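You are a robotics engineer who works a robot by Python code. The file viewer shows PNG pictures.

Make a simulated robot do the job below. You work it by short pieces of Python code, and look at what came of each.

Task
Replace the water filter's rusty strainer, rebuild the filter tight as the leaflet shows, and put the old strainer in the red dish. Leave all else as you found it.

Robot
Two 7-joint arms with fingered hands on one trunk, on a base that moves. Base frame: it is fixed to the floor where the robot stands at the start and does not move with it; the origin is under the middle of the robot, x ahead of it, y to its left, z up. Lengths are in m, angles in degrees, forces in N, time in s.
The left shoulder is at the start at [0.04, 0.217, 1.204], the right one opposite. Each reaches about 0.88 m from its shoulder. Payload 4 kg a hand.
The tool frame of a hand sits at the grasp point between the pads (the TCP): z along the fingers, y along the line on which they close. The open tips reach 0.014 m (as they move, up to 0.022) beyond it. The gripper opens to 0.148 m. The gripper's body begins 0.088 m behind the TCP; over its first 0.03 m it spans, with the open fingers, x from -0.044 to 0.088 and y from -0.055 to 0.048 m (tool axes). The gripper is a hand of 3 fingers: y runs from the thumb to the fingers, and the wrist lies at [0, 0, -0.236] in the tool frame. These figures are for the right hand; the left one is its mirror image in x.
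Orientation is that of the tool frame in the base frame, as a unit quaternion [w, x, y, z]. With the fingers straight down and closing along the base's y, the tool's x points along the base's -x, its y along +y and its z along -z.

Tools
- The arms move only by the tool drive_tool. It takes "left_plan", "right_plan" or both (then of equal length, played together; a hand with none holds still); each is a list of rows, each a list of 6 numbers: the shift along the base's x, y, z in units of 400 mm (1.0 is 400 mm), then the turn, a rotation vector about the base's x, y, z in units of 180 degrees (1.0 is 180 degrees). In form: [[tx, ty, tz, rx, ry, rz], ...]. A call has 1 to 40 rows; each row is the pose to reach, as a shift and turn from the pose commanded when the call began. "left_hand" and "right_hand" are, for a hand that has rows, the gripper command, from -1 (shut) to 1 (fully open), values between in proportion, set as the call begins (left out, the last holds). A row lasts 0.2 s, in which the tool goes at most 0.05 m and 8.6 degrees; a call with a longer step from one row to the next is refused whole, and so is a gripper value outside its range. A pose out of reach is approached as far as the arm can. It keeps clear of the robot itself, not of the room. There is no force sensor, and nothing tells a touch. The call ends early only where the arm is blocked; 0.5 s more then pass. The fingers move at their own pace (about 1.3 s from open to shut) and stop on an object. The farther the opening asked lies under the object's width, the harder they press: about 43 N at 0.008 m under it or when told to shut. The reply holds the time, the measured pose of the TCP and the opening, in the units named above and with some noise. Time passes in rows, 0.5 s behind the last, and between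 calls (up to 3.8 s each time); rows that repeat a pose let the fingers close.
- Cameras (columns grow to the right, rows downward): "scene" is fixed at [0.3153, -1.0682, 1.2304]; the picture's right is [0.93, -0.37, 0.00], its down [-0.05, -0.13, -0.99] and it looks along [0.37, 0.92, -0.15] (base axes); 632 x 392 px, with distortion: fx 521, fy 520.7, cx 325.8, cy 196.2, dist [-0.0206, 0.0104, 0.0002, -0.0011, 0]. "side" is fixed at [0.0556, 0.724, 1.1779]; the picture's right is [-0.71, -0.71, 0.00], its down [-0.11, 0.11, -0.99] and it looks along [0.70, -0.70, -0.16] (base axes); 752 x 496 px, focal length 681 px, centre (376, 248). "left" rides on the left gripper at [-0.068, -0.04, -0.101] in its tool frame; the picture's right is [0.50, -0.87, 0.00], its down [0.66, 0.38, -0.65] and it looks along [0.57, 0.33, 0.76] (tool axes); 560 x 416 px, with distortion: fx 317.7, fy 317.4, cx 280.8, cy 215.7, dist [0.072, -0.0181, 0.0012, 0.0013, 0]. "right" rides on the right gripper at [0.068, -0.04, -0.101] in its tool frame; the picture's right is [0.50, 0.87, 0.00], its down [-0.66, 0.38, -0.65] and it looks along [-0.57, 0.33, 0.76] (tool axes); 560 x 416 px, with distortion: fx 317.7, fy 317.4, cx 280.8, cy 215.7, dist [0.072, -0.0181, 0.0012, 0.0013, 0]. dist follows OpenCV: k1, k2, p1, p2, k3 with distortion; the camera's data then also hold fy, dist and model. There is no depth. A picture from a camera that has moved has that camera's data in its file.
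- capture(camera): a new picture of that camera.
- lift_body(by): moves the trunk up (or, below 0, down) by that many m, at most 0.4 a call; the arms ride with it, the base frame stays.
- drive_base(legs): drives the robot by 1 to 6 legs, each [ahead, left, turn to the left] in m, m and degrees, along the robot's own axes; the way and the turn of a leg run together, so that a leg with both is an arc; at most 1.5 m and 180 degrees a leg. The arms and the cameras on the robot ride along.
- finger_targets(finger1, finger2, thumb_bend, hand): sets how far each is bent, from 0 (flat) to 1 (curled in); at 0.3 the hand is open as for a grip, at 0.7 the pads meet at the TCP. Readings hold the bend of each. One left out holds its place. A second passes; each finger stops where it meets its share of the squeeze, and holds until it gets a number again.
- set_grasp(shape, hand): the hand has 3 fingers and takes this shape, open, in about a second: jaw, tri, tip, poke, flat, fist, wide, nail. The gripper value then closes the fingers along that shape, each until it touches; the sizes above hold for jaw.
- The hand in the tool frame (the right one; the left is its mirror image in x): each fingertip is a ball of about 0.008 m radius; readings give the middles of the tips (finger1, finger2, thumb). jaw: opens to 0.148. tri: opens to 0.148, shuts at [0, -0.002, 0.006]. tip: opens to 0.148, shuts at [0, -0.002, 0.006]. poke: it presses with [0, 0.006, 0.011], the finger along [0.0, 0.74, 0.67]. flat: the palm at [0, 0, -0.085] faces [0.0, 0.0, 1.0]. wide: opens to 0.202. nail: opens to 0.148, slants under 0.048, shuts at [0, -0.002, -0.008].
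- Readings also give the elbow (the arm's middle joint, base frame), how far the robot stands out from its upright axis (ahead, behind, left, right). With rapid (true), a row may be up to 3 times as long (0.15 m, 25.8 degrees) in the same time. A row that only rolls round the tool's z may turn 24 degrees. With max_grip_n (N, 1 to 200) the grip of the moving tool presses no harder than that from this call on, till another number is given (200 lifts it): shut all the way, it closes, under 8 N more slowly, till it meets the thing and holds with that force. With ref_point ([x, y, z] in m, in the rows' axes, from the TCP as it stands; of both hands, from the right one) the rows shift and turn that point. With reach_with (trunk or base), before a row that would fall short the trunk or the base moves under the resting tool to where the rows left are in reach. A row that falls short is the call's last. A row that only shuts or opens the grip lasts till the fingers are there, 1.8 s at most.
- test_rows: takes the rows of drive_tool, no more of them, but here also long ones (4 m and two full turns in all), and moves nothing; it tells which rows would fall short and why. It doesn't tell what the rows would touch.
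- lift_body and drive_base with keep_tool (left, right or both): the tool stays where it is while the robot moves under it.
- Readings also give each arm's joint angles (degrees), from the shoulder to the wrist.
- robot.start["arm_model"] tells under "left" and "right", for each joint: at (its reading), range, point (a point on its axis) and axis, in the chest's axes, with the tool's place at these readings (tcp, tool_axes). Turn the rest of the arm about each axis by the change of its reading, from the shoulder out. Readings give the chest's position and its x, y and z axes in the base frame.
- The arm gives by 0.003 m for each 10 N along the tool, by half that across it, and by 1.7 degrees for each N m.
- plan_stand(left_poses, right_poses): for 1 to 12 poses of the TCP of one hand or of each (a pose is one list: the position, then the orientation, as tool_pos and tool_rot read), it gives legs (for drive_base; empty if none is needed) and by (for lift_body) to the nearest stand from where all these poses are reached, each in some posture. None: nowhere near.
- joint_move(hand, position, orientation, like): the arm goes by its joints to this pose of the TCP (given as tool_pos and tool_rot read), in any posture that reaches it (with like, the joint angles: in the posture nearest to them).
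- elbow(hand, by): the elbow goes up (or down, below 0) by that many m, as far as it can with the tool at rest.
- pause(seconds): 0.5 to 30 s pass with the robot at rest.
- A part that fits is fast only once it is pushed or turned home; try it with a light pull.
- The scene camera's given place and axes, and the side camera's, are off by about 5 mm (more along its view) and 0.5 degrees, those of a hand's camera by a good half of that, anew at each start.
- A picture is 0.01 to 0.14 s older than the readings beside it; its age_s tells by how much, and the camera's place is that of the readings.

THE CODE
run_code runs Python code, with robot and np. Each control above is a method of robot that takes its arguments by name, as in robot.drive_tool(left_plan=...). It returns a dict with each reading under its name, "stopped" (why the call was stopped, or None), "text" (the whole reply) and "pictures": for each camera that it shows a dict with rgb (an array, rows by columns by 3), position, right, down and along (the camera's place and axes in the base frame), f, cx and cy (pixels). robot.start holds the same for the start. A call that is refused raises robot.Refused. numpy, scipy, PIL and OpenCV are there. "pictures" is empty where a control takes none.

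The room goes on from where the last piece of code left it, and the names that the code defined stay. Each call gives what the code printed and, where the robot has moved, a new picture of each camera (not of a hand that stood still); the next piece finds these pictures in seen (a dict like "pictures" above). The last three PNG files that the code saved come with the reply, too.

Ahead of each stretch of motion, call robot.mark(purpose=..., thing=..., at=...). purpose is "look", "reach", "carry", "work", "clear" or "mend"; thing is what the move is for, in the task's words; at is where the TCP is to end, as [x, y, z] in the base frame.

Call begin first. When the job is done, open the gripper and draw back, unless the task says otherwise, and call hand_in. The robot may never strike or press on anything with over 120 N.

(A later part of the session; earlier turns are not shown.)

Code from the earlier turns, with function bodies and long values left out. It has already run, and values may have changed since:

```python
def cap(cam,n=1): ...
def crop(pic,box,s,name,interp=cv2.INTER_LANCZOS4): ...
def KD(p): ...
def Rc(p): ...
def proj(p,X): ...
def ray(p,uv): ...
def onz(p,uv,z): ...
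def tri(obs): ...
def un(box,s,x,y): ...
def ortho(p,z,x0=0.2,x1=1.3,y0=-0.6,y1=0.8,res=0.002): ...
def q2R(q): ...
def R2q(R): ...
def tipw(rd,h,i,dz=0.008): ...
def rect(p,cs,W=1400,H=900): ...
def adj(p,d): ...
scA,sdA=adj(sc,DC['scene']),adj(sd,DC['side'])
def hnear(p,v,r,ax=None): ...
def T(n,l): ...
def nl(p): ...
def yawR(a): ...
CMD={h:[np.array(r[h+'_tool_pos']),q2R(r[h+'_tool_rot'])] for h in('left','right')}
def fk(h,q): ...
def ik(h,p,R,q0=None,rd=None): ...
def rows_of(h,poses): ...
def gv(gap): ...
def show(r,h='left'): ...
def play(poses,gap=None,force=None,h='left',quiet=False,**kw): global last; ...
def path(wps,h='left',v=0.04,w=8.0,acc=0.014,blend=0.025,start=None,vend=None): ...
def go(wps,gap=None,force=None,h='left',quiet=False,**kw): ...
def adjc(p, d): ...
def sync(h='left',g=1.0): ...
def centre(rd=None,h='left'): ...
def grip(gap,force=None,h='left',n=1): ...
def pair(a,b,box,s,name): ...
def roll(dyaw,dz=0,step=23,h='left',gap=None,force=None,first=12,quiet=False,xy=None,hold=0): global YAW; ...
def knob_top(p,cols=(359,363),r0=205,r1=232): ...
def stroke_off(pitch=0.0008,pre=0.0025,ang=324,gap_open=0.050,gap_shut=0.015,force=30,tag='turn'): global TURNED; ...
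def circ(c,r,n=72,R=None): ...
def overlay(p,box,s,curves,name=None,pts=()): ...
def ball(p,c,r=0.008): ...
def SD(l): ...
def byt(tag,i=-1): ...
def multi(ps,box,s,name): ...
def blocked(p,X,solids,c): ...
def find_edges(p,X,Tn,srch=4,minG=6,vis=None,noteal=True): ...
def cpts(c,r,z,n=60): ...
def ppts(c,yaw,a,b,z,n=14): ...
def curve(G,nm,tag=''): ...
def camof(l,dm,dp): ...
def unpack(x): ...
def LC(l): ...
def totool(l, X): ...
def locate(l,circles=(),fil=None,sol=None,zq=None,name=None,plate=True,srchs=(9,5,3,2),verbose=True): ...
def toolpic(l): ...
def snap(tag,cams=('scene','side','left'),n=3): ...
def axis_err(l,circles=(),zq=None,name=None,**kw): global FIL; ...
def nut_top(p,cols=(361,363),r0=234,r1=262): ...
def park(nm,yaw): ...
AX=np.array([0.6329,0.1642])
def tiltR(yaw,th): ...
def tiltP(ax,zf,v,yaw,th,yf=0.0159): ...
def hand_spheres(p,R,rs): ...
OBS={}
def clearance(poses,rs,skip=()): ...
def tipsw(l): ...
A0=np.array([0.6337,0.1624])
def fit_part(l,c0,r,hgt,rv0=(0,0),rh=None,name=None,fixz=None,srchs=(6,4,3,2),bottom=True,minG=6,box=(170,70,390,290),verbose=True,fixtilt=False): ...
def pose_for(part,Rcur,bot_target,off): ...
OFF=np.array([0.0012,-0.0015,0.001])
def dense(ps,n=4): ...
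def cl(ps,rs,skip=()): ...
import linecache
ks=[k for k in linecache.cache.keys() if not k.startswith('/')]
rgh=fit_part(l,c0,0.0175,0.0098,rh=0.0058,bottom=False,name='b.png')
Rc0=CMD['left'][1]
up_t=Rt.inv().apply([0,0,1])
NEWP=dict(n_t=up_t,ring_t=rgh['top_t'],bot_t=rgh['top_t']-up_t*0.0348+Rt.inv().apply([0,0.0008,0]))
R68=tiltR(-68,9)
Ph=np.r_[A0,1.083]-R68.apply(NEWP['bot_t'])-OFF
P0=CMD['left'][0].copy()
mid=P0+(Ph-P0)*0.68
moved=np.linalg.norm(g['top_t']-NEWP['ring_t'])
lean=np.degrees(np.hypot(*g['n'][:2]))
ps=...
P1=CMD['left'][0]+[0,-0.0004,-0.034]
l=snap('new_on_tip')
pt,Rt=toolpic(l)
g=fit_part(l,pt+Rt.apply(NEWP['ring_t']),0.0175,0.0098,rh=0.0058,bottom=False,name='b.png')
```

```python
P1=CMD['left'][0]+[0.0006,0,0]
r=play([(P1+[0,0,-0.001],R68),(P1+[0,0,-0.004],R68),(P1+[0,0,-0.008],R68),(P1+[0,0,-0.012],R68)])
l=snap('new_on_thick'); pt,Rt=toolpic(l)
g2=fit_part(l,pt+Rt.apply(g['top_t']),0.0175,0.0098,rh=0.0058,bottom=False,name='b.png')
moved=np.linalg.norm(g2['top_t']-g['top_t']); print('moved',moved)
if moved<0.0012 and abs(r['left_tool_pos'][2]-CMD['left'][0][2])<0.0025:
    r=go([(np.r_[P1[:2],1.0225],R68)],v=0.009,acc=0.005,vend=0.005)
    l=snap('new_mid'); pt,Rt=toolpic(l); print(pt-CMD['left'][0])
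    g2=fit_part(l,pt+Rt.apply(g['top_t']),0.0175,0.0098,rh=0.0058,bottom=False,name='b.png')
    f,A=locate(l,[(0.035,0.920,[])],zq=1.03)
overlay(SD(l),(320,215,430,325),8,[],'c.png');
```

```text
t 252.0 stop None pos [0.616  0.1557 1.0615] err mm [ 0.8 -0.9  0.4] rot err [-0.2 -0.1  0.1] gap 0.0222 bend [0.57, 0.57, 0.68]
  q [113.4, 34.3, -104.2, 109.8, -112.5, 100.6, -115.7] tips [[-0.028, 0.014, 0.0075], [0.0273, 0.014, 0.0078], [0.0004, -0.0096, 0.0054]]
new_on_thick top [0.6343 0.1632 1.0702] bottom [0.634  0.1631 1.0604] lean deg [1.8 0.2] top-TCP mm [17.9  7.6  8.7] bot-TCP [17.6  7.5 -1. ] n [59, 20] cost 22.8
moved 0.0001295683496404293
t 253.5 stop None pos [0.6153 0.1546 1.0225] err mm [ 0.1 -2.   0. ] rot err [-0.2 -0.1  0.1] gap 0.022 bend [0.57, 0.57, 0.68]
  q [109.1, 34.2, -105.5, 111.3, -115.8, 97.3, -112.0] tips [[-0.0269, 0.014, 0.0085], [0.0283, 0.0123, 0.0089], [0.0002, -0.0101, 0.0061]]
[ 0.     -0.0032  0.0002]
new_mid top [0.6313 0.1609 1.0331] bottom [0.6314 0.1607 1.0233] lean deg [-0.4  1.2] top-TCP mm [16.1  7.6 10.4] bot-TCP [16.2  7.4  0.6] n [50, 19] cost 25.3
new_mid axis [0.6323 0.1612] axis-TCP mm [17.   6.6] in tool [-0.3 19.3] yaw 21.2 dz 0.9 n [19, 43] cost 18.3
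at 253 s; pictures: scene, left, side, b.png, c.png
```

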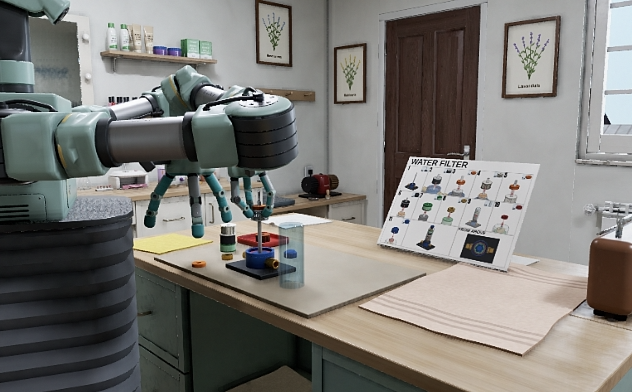

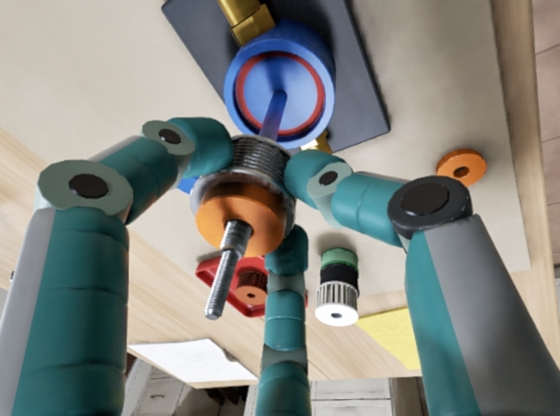

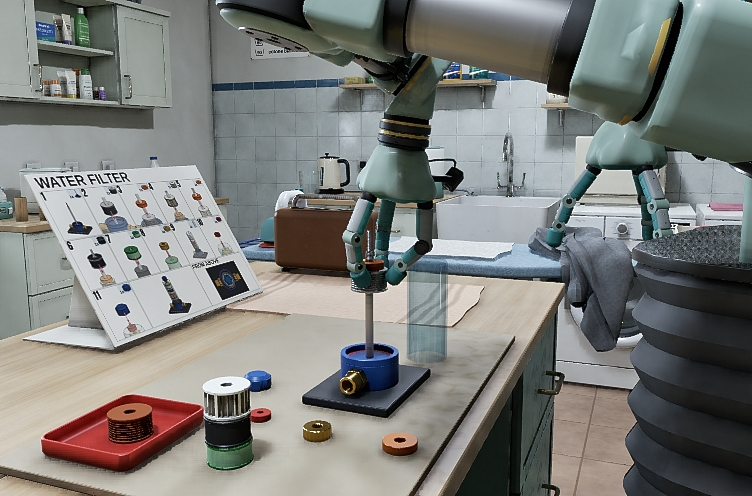

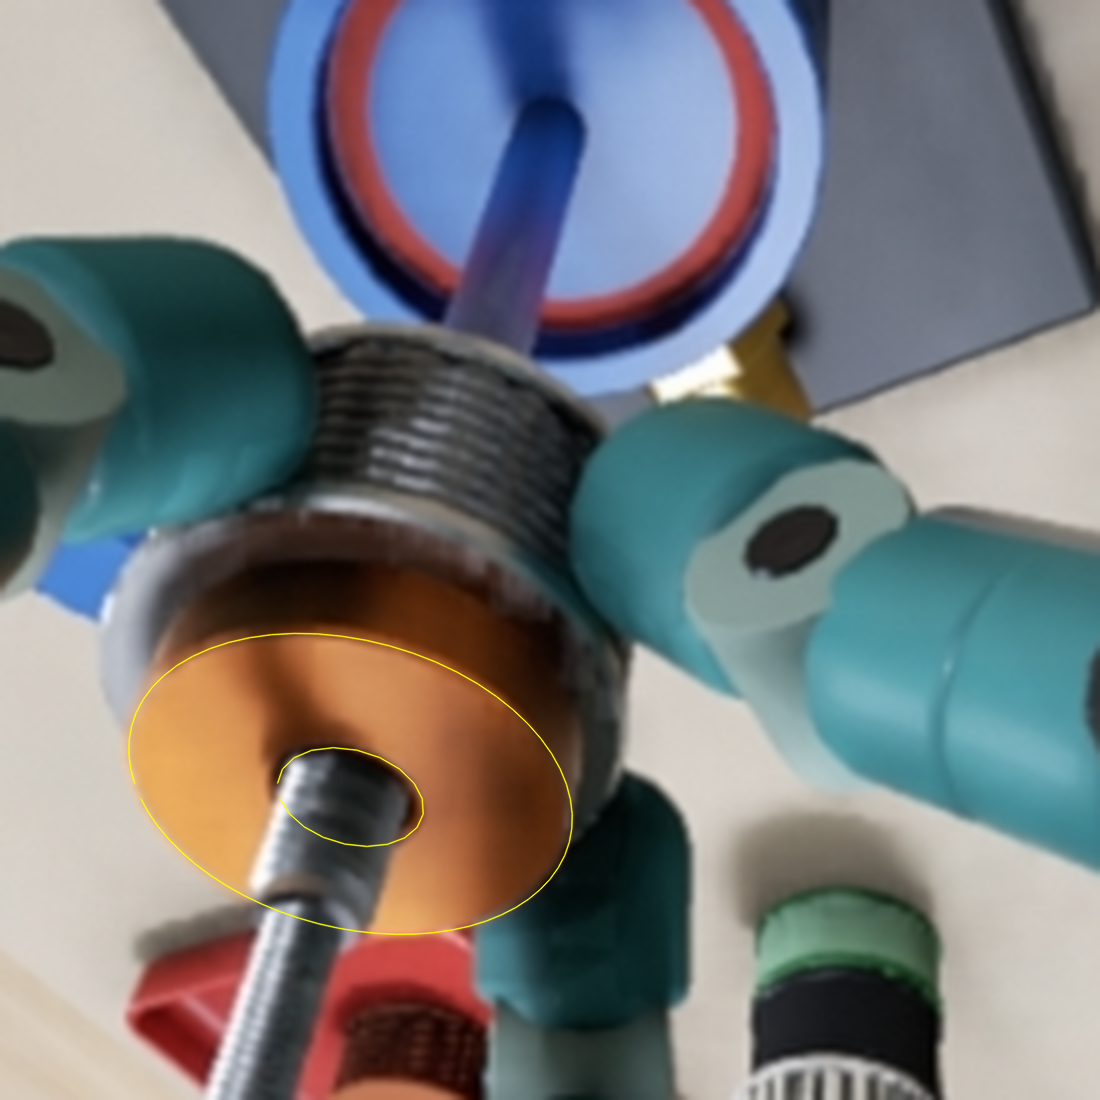

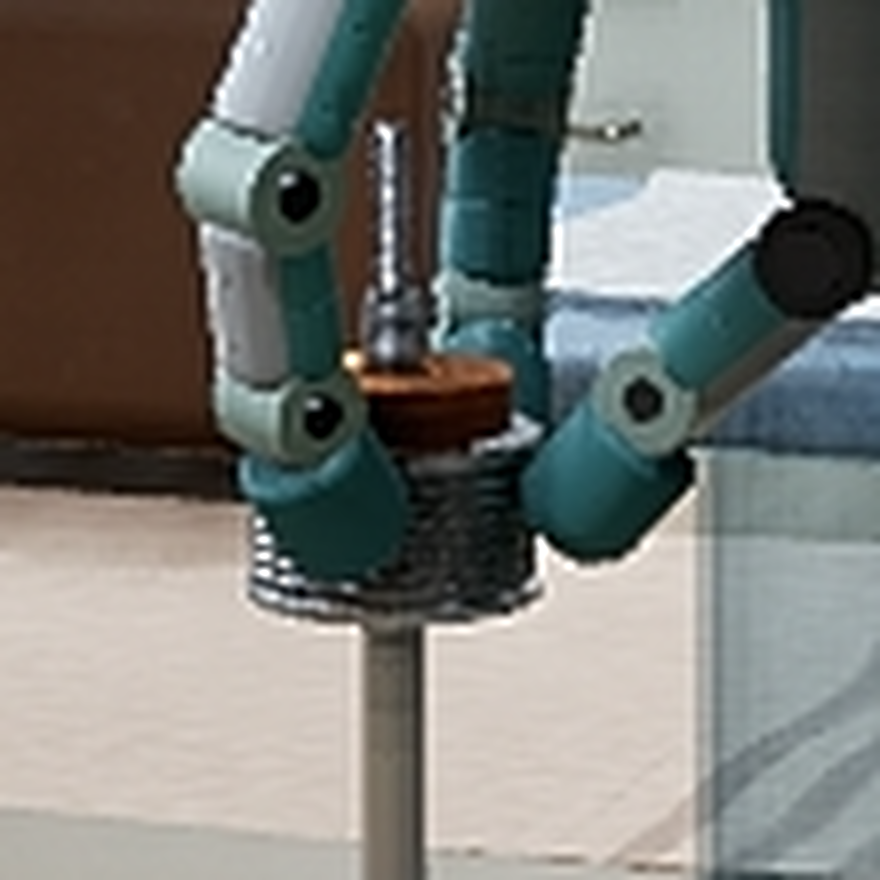

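```python
pin=np.array([0,0.0137,0.0087]); C0=CMD['left'][0]+R68.apply(pin); yh=np.array([np.cos(np.radians(22)),np.sin(np.radians(22)),0])
Rs=tiltR(-68,28); pv=[]
for s in [0.1,0.28,0.5,0.72,0.9,1.0]:
    R_=tiltR(-68,9+19*s); pv.append((C0+[0,0,-0.028*s]-0.0006*min(1,3*s)*yh-R_.apply(pin),R_))
Pend=pv[-1][0].copy(); Pend[2]=0.9335
dn=path([(Pend,Rs)],v=0.012,acc=0.006,vend=0.004,start=pv[-1])
print(pv[-1][0],Pend,len(dn))
print(clearance(pv,[0.030,0.030,0.044])); print(clearance(dn,[0.030,0.030,0.044]))
print(clearance([(Pend,Rs)],[0.040,0.040,0.044]))
print(robot.test_rows(left_plan=rows_of('left',pv+dn))['text'])
```

```text
[0.6135 0.1559 0.9893] [0.6135 0.1559 0.9335] 7
{'rod': (np.float64(11.9), 0, 'f30'), 'tip': (np.float64(13.9), 0, 'f30')}
{'mat': (np.float64(25.5), 6, 'f270'), 'rod': (np.float64(12.1), 0, 'f30'), 'tip': (np.float64(14.1), 0, 'f30'), 'cup': (np.float64(5.7), 6, 'f150'), 'plate': (np.float64(15.5), 6, 'f270'), 'port1': (np.float64(18.8), 6, 'f30'), 'port2': (np.float64(18.6), 6, 'f150')}
{'mat': (np.float64(25.5), 0, 'f270'), 'rod': (np.float64(15.6), 0, 'palm'), 'tip': (np.float64(17.6), 0, 'palm'), 'cup': (np.float64(8.0), 0, 'f30'), 'plate': (np.float64(15.5), 0, 'f270'), 'port1': (np.float64(19.1), 0, 'f30'), 'port2': (np.float64(19.0), 0, 'f150')}
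every row is in reach
left fingertips at the last pose, as now bent (base frame): [[0.639, 0.136, 0.934], [0.616, 0.186, 0.933], [0.607, 0.152, 0.924]]
at 253 s; pictures: scene, side
```

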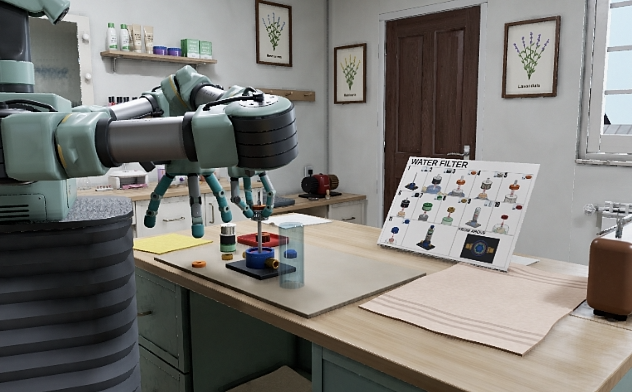

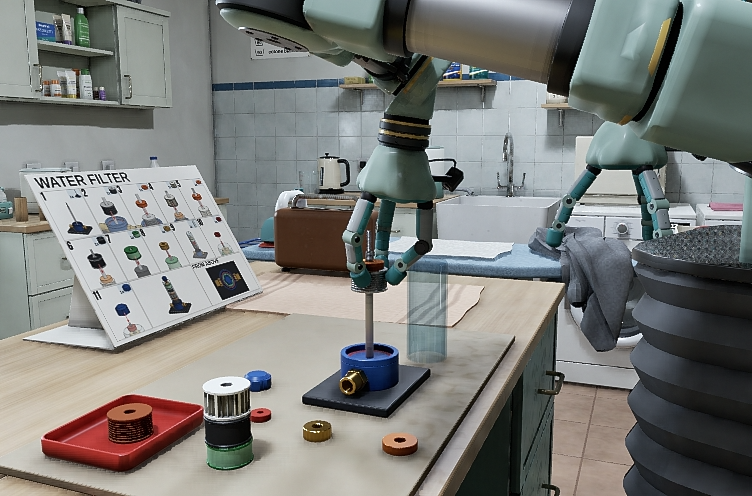

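```python
r=robot.finger_targets(thumb_bend=0.51,hand='left'); last=r; show(r)
l=snap('new_thumb_open'); pt,Rt=toolpic(l)
g3=fit_part(l,pt+Rt.apply(g2['top_t']),0.0175,0.0098,bottom=False,fixtilt=True)
if np.linalg.norm(g3['top_t']-g2['top_t'])<0.003:
    r=play(pv)
    l=snap('new_pivot'); pt,Rt=toolpic(l)
    g4=fit_part(l,np.r_[A0,g3['top'][2]-0.028],0.0175,0.0098,bottom=False,fixtilt=True,name='b.png')
overlay(SD(l),(320,215,450,345),7,[],'c.png');
```

```text
t 254.6 stop None pos [0.6154 0.1545 1.0226] err mm [ 0.2 -2.1  0.1] rot err [-0.2 -0.1  0.1] gap 0.0413 bend [0.57, 0.57, 0.56]
  q [109.1, 34.2, -105.5, 111.3, -115.8, 97.3, -112.0] tips [[-0.0269, 0.014, 0.0085], [0.0283, 0.0123, 0.0089], [-0.0003, -0.0365, 0.0062]]
new_thumb_open top [0.6315 0.1611 1.0329] bottom [0.6315 0.1611 1.0231] lean deg [-0.  0.] top-TCP mm [16.1  7.8 10.1] bot-TCP [16.1  7.8  0.3] n [50] cost 14.4
t 256.3 stop None pos [0.6133 0.1558 0.9903] err mm [-0.2 -0.1  1. ] rot err [-0.4  0.2 -0.1] gap 0.0413 bend [0.57, 0.58, 0.56]
  q [108.6, 30.6, -113.6, 126.3, -141.1, 98.8, -90.2] tips [[-0.0277, 0.0132, 0.0076], [0.0269, 0.0128, 0.0081], [-0.0003, -0.0365, 0.0062]]
new_pivot top [0.6275 0.1564 1.0093] bottom [0.6275 0.1564 0.9995] lean deg [-0.1 -0. ] top-TCP mm [12.5  1.2 18.4] bot-TCP [12.5  1.2  8.6] n [44] cost 25.8
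at 256 s; pictures: scene, left, side, b.png, c.png
```

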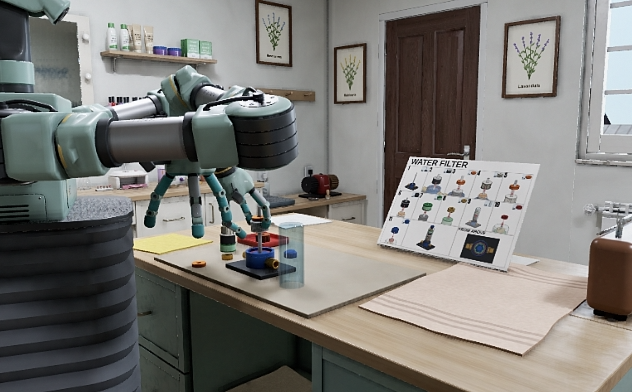

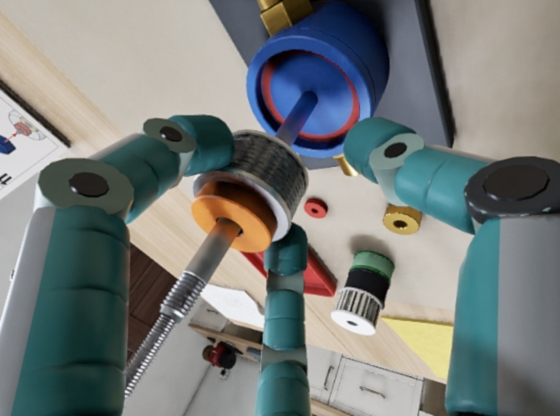

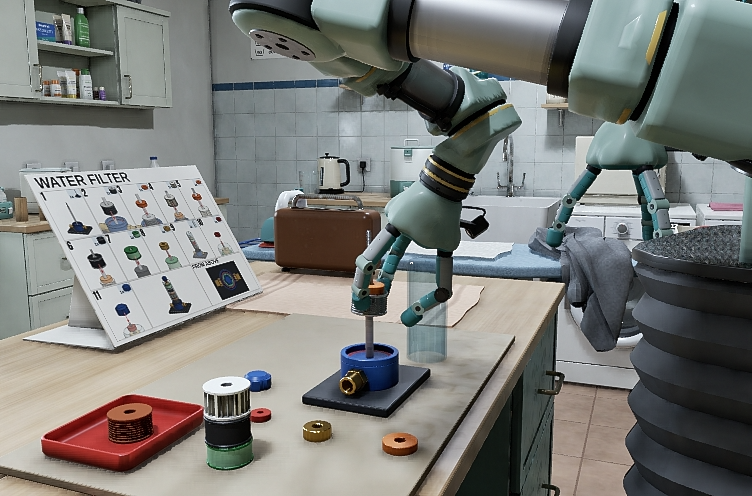

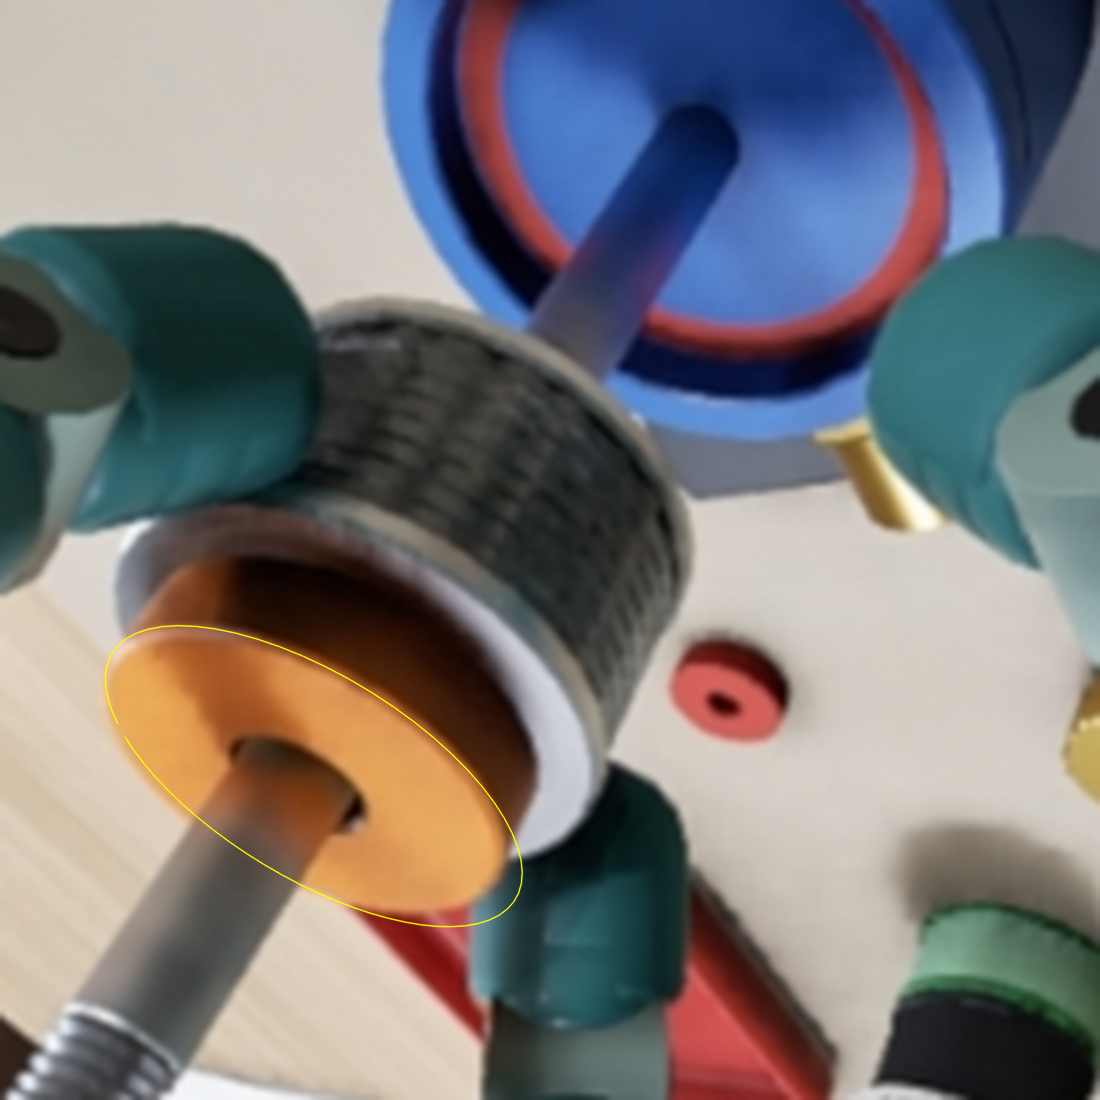

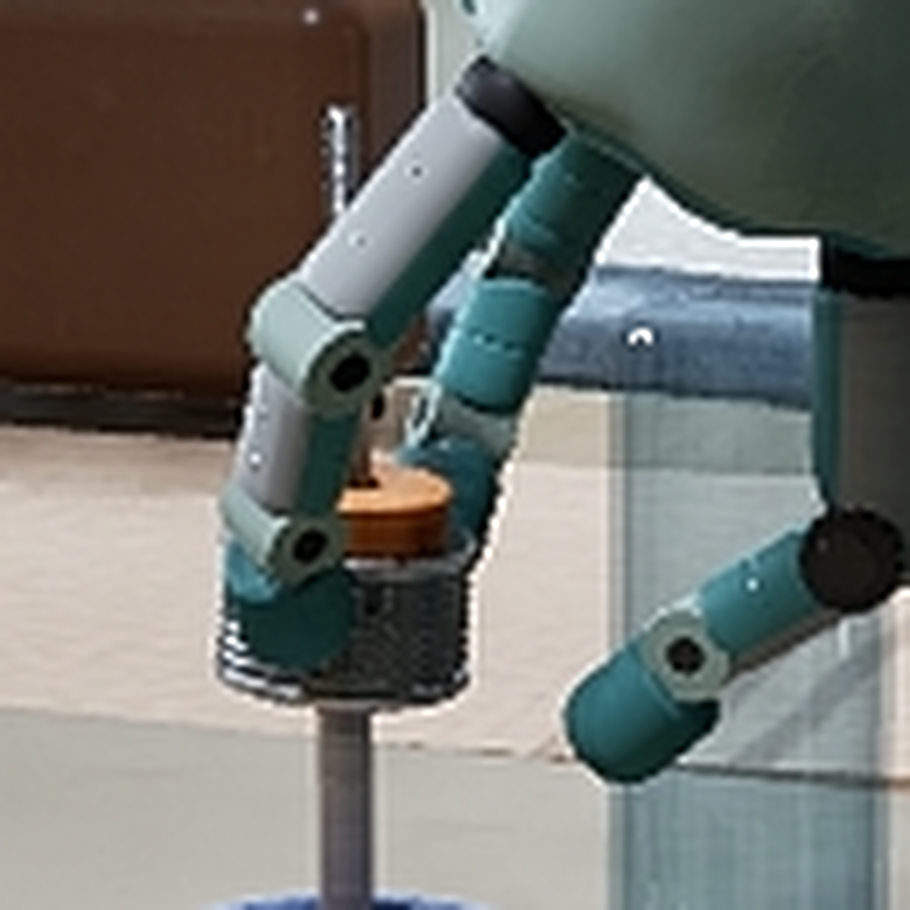

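```python
multi([byt('lift_str')['side'],byt('new_pivot')['side']],(340,270,400,330),12,'c.png')
for t in ['lift_str','new_pivot']:
    im=byt(t)['side']['rgb'].astype(float)
    for cols in [(358,363),(376,381)]:
        pr=im[308:324,cols[0]:cols[1]].mean((1,2)); print(t,cols,np.round(pr).astype(int))
print(proj(sdA,[*A0,0.97]),proj(sdA,[*A0,0.98]))
```

```text
lift_str (358, 363) [ 32  24  24   7   6   4   8   7  13   9  47 222 186 184 184 185]
lift_str (376, 381) [  6   4   7   5   7   5   7   6   7   6  31 218 216 162 179 181]
new_pivot (358, 363) [ 38  37  66  55  43 153 102 132 215 202 201 196 178 182 183 183]
new_pivot (376, 381) [ 39  36  36  38  33  56  35  54 178 218 203 205 209 162 179 181]
[[366.1215 311.583 ]] [[366.0744 303.5301]]
at 256 s; pictures: c.png
```

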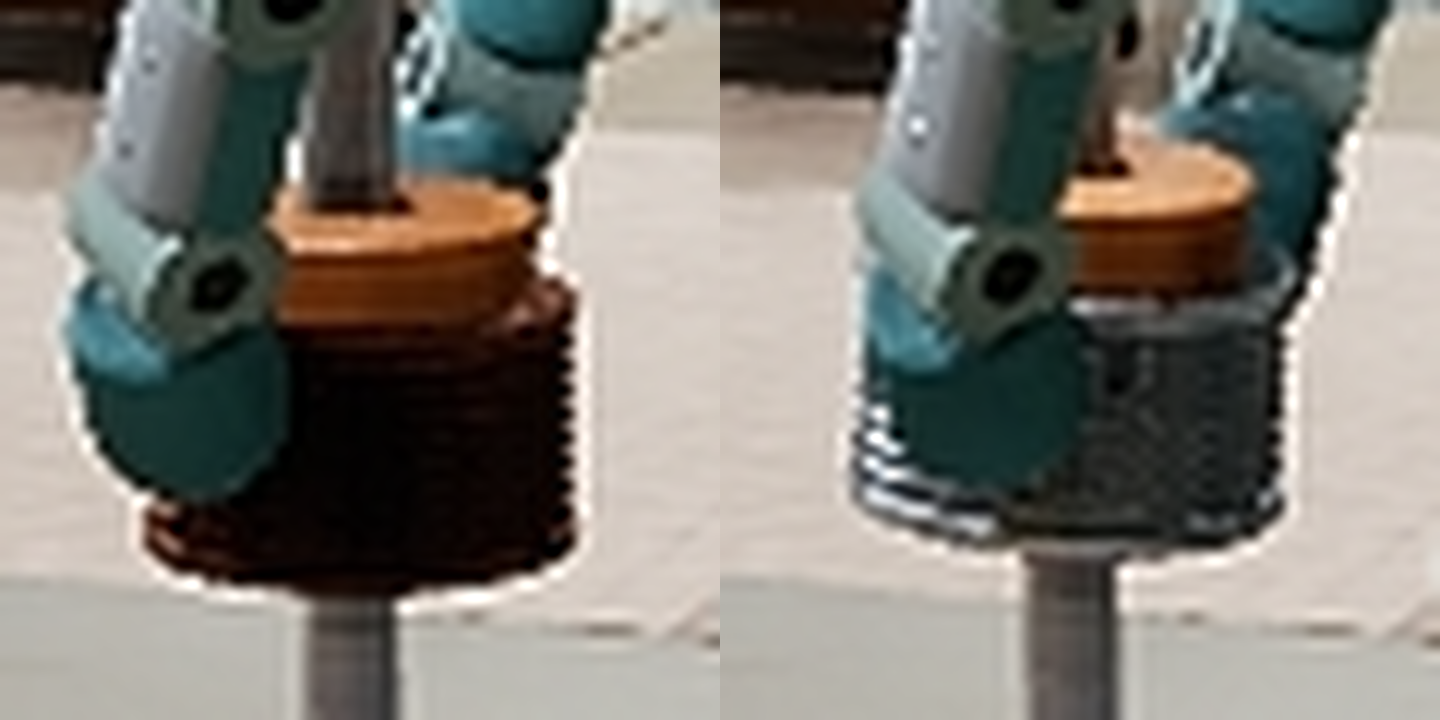

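```python
Pend=CMD['left'][0].copy(); Pend[2]=0.9317
r=go([(Pend,Rs)],v=0.012,acc=0.006,vend=0.004)
l=snap('new_seated')
multi([byt('pinch_str')['side'],l['side']],(330,300,430,390),7,'c.png'); multi([byt('pinch_str')['left'],l['left']],(170,90,370,280),4,'a.png')
```

```text
t 258.1 stop None pos [0.6127 0.1547 0.9333] err mm [-0.8 -1.2  1.6] rot err [ 0.2 -0.1 -0.2] gap 0.042 bend [0.57, 0.57, 0.56]
  q [102.0, 28.7, -117.8, 125.2, -148.8, 96.9, -85.3] tips [[-0.0276, 0.0143, 0.0083], [0.0269, 0.0128, 0.0081], [-0.0003, -0.0365, 0.0062]]
at 258 s; pictures: scene, left, side, c.png, a.png
```

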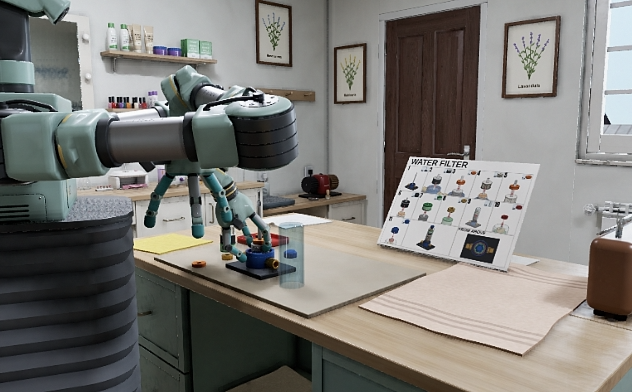

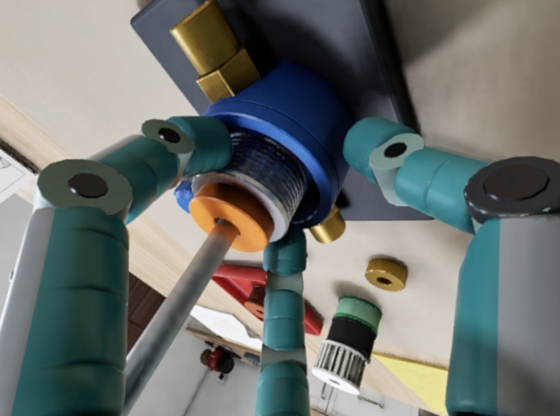

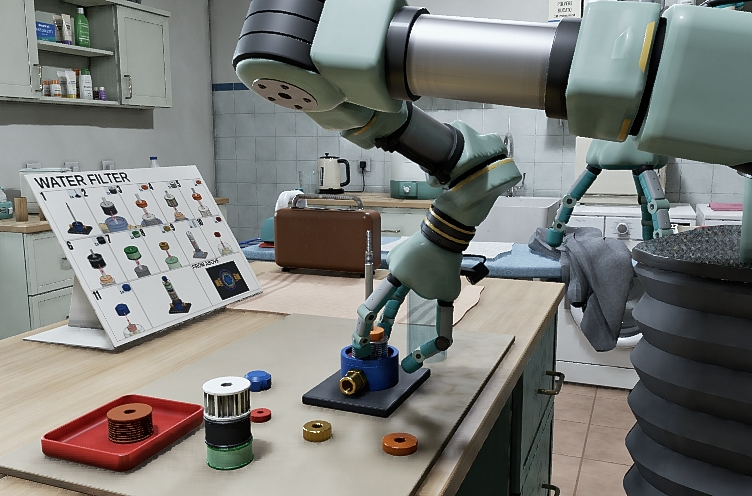

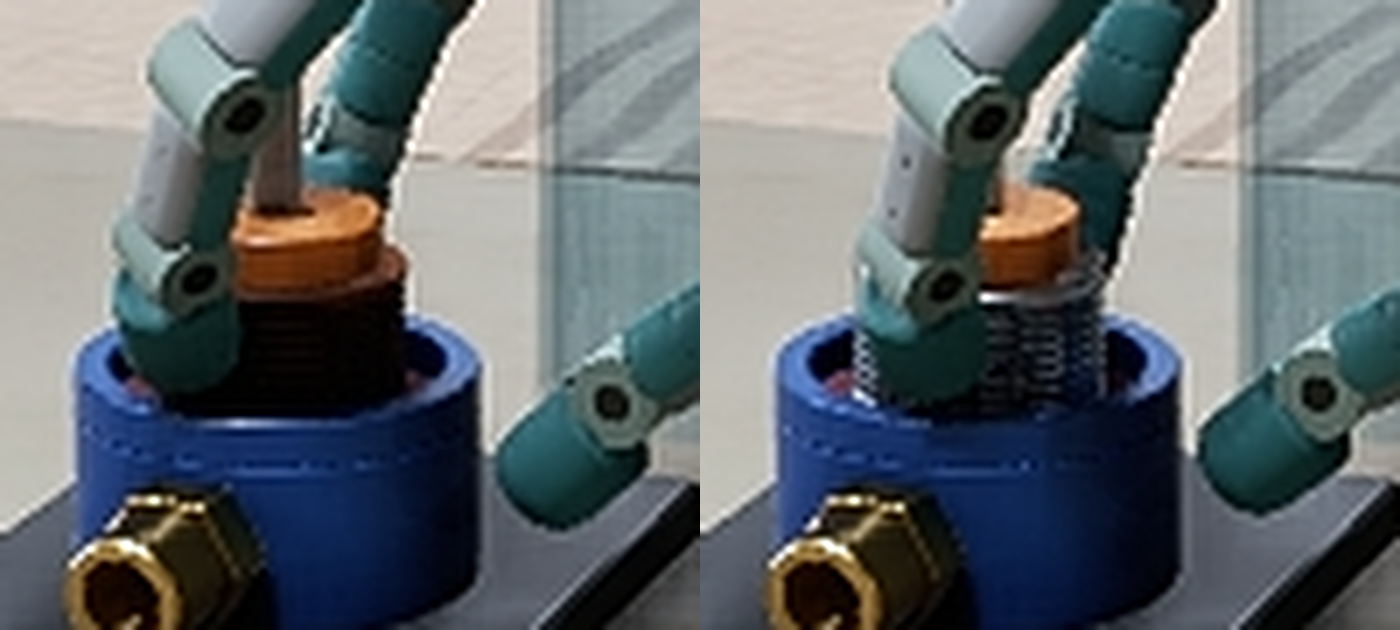

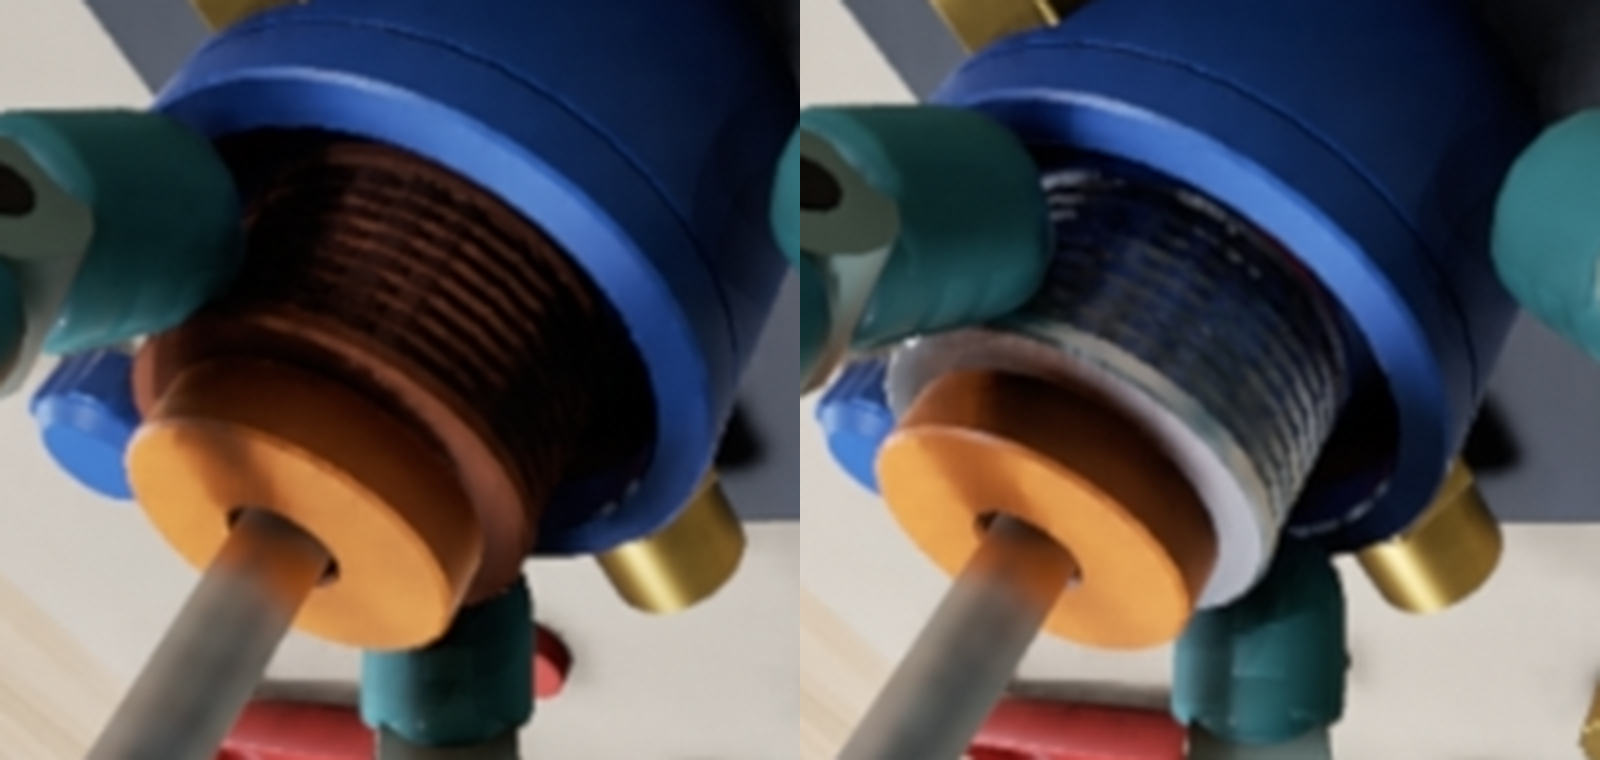

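```python
robot.mark(purpose='clear',thing='new strainer',at=[float(a) for a in CMD['left'][0]])
r=grip(0.070,force=13)
l=snap('new_released')
multi([byt('pre_str')['side'],l['side']],(330,300,430,390),7,'c.png')
OBS['stack']=(AX,0.0225,0.937); OBS['ring2']=(AX,0.0175,0.947)
P0=CMD['left'][0].copy(); PX=np.array([0.6001,0.3898])-OFF[:2]
W=[(P0-0.012*yh+[0,0,0.022],Rs),(P0-0.060*yh+[0,0.012,0.058],tiltR(-62,22)),(np.r_[0.570,0.27,1.005],tiltR(-25,6)),(np.r_[PX,0.995],yawR(15)),(np.r_[PX,0.962],yawR(20))]
ps=path(W,v=0.04,acc=0.009,vend=0.009,blend=0.03)
print(len(ps),cl(ps,[0.043]*3),robot.test_rows(left_plan=rows_of('left',ps))['text'])
```

```text
t 259.4 stop None pos [0.6126 0.1549 0.9333] err mm [-0.9 -1.   1.6] rot err [ 0.2 -0.2 -0.1] gap 0.0711 bend [0.51, 0.51, 0.51]
  q [102.0, 28.7, -117.8, 125.2, -148.8, 96.9, -85.3] tips [[-0.0376, 0.0204, 0.0063], [0.0378, 0.0215, 0.0063], [0.0005, -0.0441, 0.0064]]
18 {'mat': (25.9, 0, 'f270'), 'rod': (7.1, 18, 'f150'), 'tip': (9.1, 18, 'f150'), 'cup': (8.9, 0, 'f30'), 'plate': (15.9, 0, 'f270'), 'port1': (19.6, 0, 'f30'), 'port2': (19.6, 0, 'f150'), 'tower': (12.6, 53, 'f270'), 'stack': (5.7, 0, 'f30'), 'ring2': (10.5, 0, 'f30')} every row is in reach
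left fingertips at the last pose, as now bent (base frame): [[0.628, 0.423, 0.957], [0.556, 0.398, 0.957], [0.614, 0.349, 0.957]]
at 259 s; pictures: scene, left, side, c.png
```

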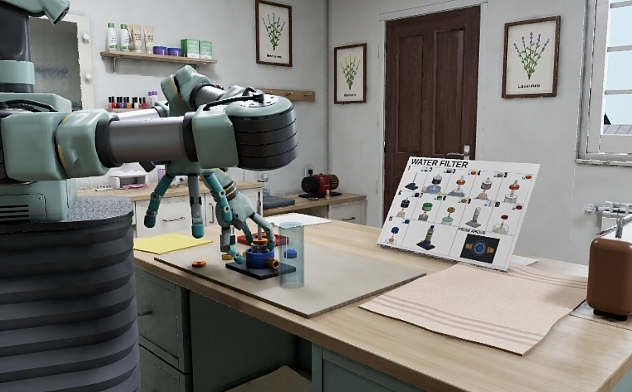

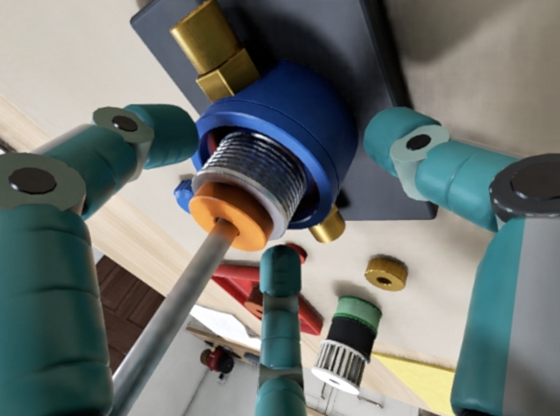

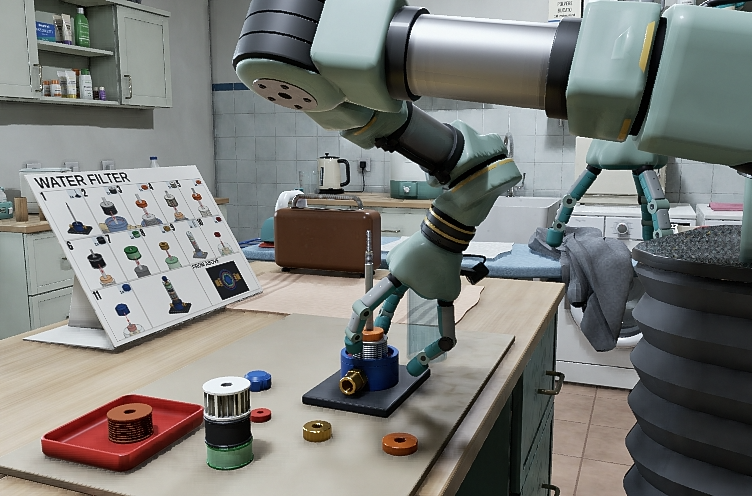

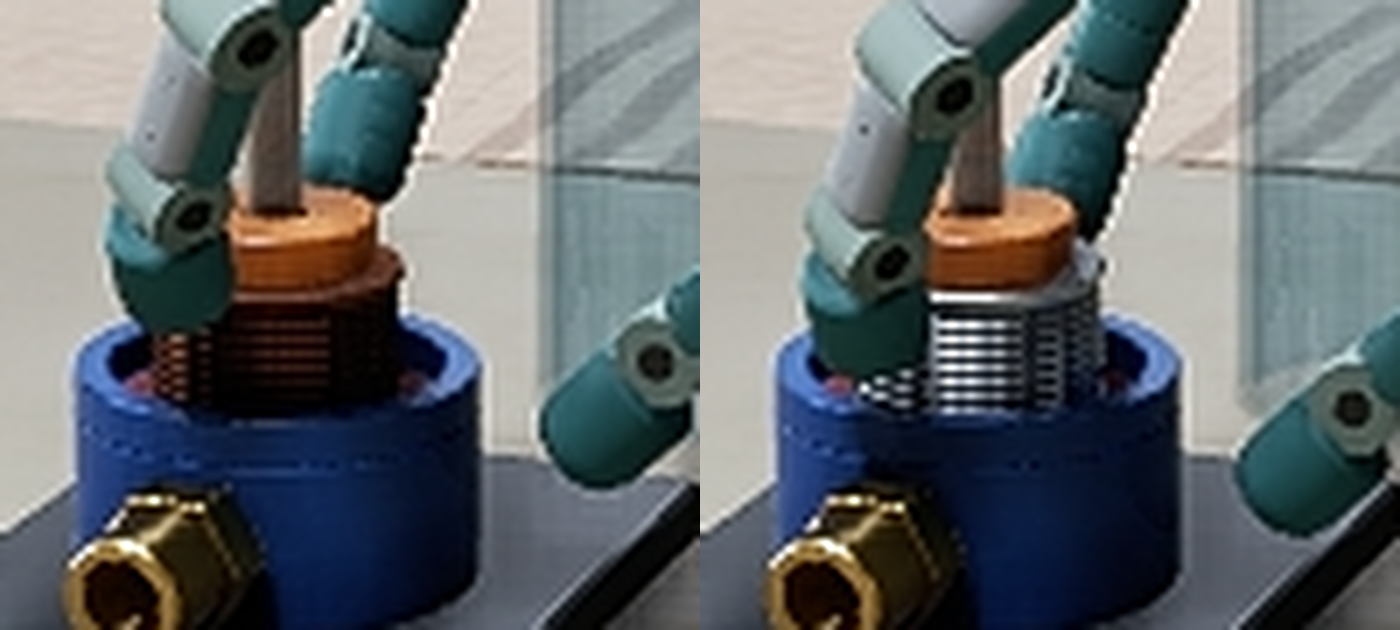

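```python
W=[(P0-0.012*yh+[0,0,0.022],Rs),(P0-0.074*yh+[0,0.012,0.058],tiltR(-62,22)),(np.r_[0.555,0.27,1.005],tiltR(-25,6)),(np.r_[PX,0.995],yawR(15)),(np.r_[PX,0.962],yawR(20))]
ps=path(W,v=0.04,acc=0.009,vend=0.009,blend=0.03); c=cl(ps,[0.043]*3); print(len(ps),c)
assert c['rod'][0]>13
robot.mark(purpose='reach',thing='pleated disc',at=[*map(float,PX),0.947])
r=play(ps); YAW=20
l=snap('over_pleat'); pt,Rt=toolpic(l); print(pt-CMD['left'][0])
pl=fit_part(l,[0.6001,0.3898,0.946],0.0225,0.028,rh=0.0058,bottom=False,fixtilt=True,name='a.png',srchs=(9,5,3,2))
for t in ['grip_black','grip_green','pleat_released']: print(t,byt(t)['cmd'][0],byt(t)['rd']['left_finger_gap'],byt(t)['rd']['left_fingertips'])
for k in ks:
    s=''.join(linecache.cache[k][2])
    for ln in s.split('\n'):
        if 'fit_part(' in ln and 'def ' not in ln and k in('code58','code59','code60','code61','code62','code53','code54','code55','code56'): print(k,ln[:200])
```

```text
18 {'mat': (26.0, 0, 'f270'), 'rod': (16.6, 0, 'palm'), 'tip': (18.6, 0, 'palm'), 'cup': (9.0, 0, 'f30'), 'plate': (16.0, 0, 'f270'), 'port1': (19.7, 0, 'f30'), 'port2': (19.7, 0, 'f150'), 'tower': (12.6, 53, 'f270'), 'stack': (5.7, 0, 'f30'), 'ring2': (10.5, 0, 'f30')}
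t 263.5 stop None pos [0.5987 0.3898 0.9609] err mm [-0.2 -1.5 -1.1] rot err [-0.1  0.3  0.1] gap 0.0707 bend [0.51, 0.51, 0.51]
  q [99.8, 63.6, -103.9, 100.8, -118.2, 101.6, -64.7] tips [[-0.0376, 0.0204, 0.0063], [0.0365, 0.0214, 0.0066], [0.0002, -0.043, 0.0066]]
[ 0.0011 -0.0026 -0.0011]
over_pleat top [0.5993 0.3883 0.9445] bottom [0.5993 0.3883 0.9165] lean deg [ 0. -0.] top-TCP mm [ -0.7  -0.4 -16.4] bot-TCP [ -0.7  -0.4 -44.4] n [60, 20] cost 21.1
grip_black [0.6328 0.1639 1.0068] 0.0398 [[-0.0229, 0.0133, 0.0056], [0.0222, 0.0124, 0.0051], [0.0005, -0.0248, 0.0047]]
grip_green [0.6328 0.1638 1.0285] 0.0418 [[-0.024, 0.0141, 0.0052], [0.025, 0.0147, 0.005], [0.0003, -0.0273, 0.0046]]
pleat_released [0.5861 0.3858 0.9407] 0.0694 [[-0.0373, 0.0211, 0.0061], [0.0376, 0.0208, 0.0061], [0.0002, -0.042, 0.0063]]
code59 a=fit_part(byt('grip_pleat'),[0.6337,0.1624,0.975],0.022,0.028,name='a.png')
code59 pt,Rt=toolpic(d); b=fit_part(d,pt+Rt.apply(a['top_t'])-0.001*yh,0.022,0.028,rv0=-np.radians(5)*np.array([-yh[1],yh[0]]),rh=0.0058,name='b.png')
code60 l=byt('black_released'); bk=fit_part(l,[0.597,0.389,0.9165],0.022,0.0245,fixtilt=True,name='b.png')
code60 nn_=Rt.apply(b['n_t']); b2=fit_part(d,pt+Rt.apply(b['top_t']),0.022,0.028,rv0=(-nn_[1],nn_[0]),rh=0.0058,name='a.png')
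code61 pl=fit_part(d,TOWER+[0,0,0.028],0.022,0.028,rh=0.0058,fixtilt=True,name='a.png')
at 263 s; pictures: scene, left, side, a.png
```

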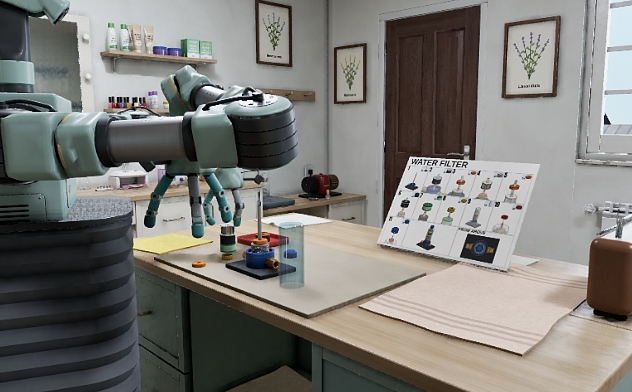

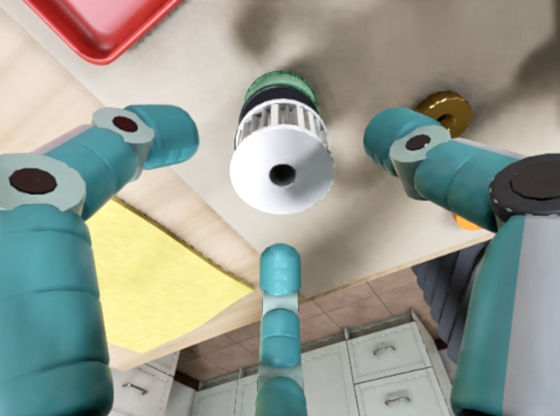

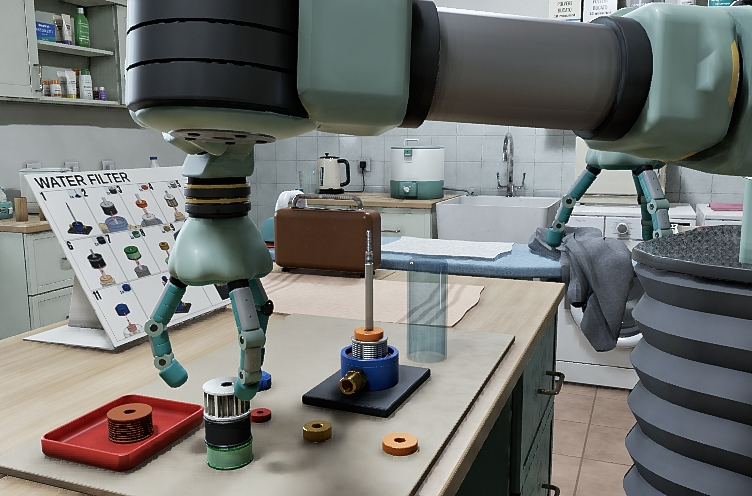

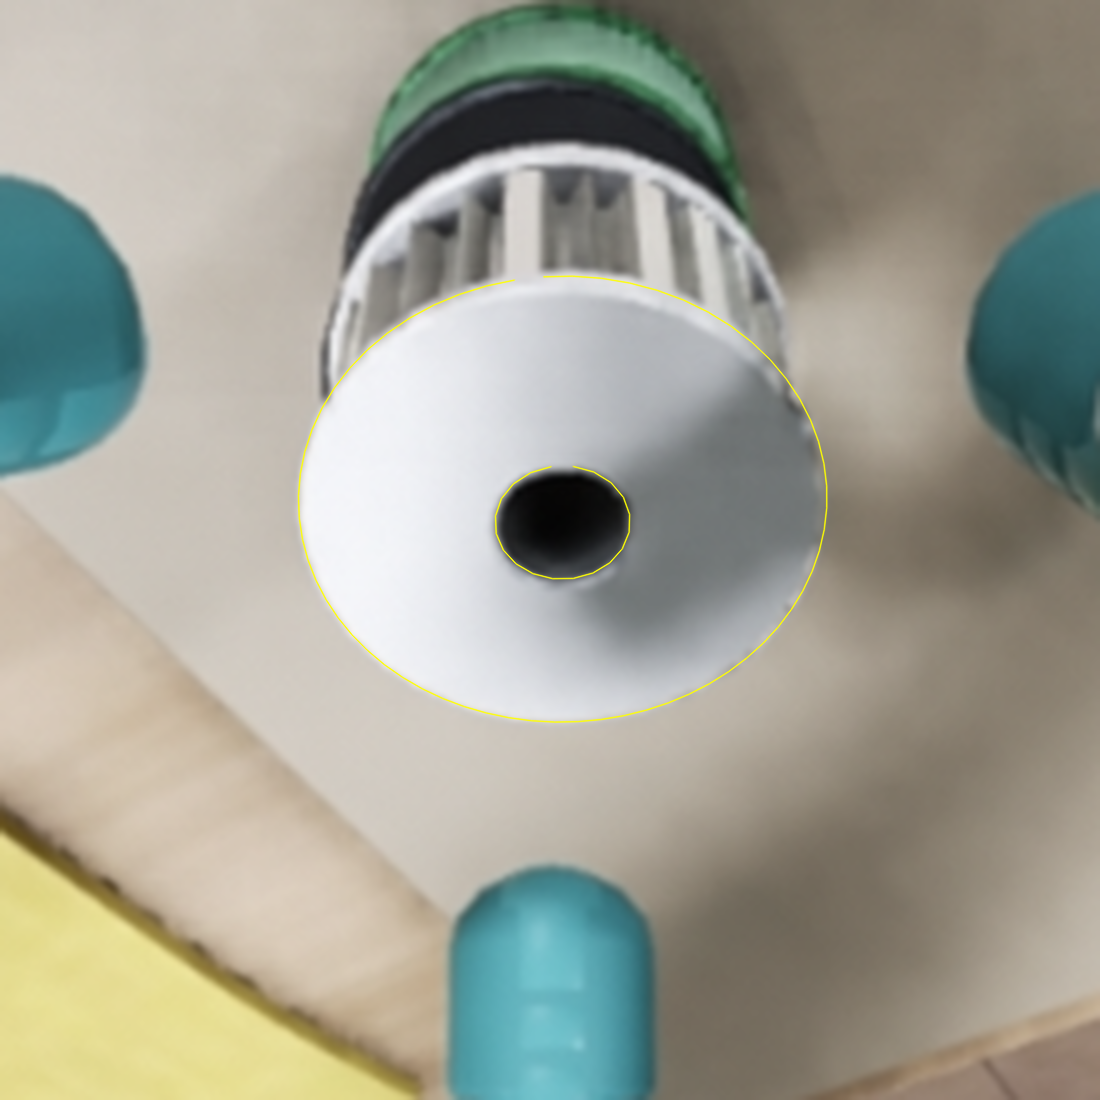

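```python
P1=CMD['left'][0]+[0.0002,-0.0005,-0.0132]
go([(P1,yawR(20))],v=0.008,acc=0.006,quiet=True)
r=grip(0.030,force=13)
l=snap('grip_pleat2'); pt,Rt=toolpic(l); centre()
pl=fit_part(l,pt+[0,0,-0.002],0.022,0.028,rh=0.0058,bottom=True,name='a.png')
crop(l['side'],(170,350,290,480),7,'c.png')
```

```text
t 265.6 stop None pos [0.5999 0.3911 0.9493] err mm [0.8 0.3 0.5] rot err [-0.1  0.3  0. ] gap 0.0422 bend [0.6, 0.6, 0.58]
  q [98.0, 63.5, -103.9, 100.6, -118.4, 99.7, -64.0] tips [[-0.0236, 0.0137, 0.0052], [0.0222, 0.0131, 0.0051], [-0.0006, -0.0281, 0.0049]]
  centre tool mm [-0.9 -1.   5.1] R mm 19.1 world [0.6011 0.3904 0.9442]
grip_pleat2 top [0.6012 0.3896 0.947 ] bottom [0.6003 0.3899 0.9191] lean deg [ 2.  -0.7] top-TCP mm [ 0.9 -0.  -1.2] bot-TCP [ -0.1   0.3 -29.2] n [40, 19, 20] cost 18.1
at 266 s; pictures: scene, left, side, a.png, c.png
```

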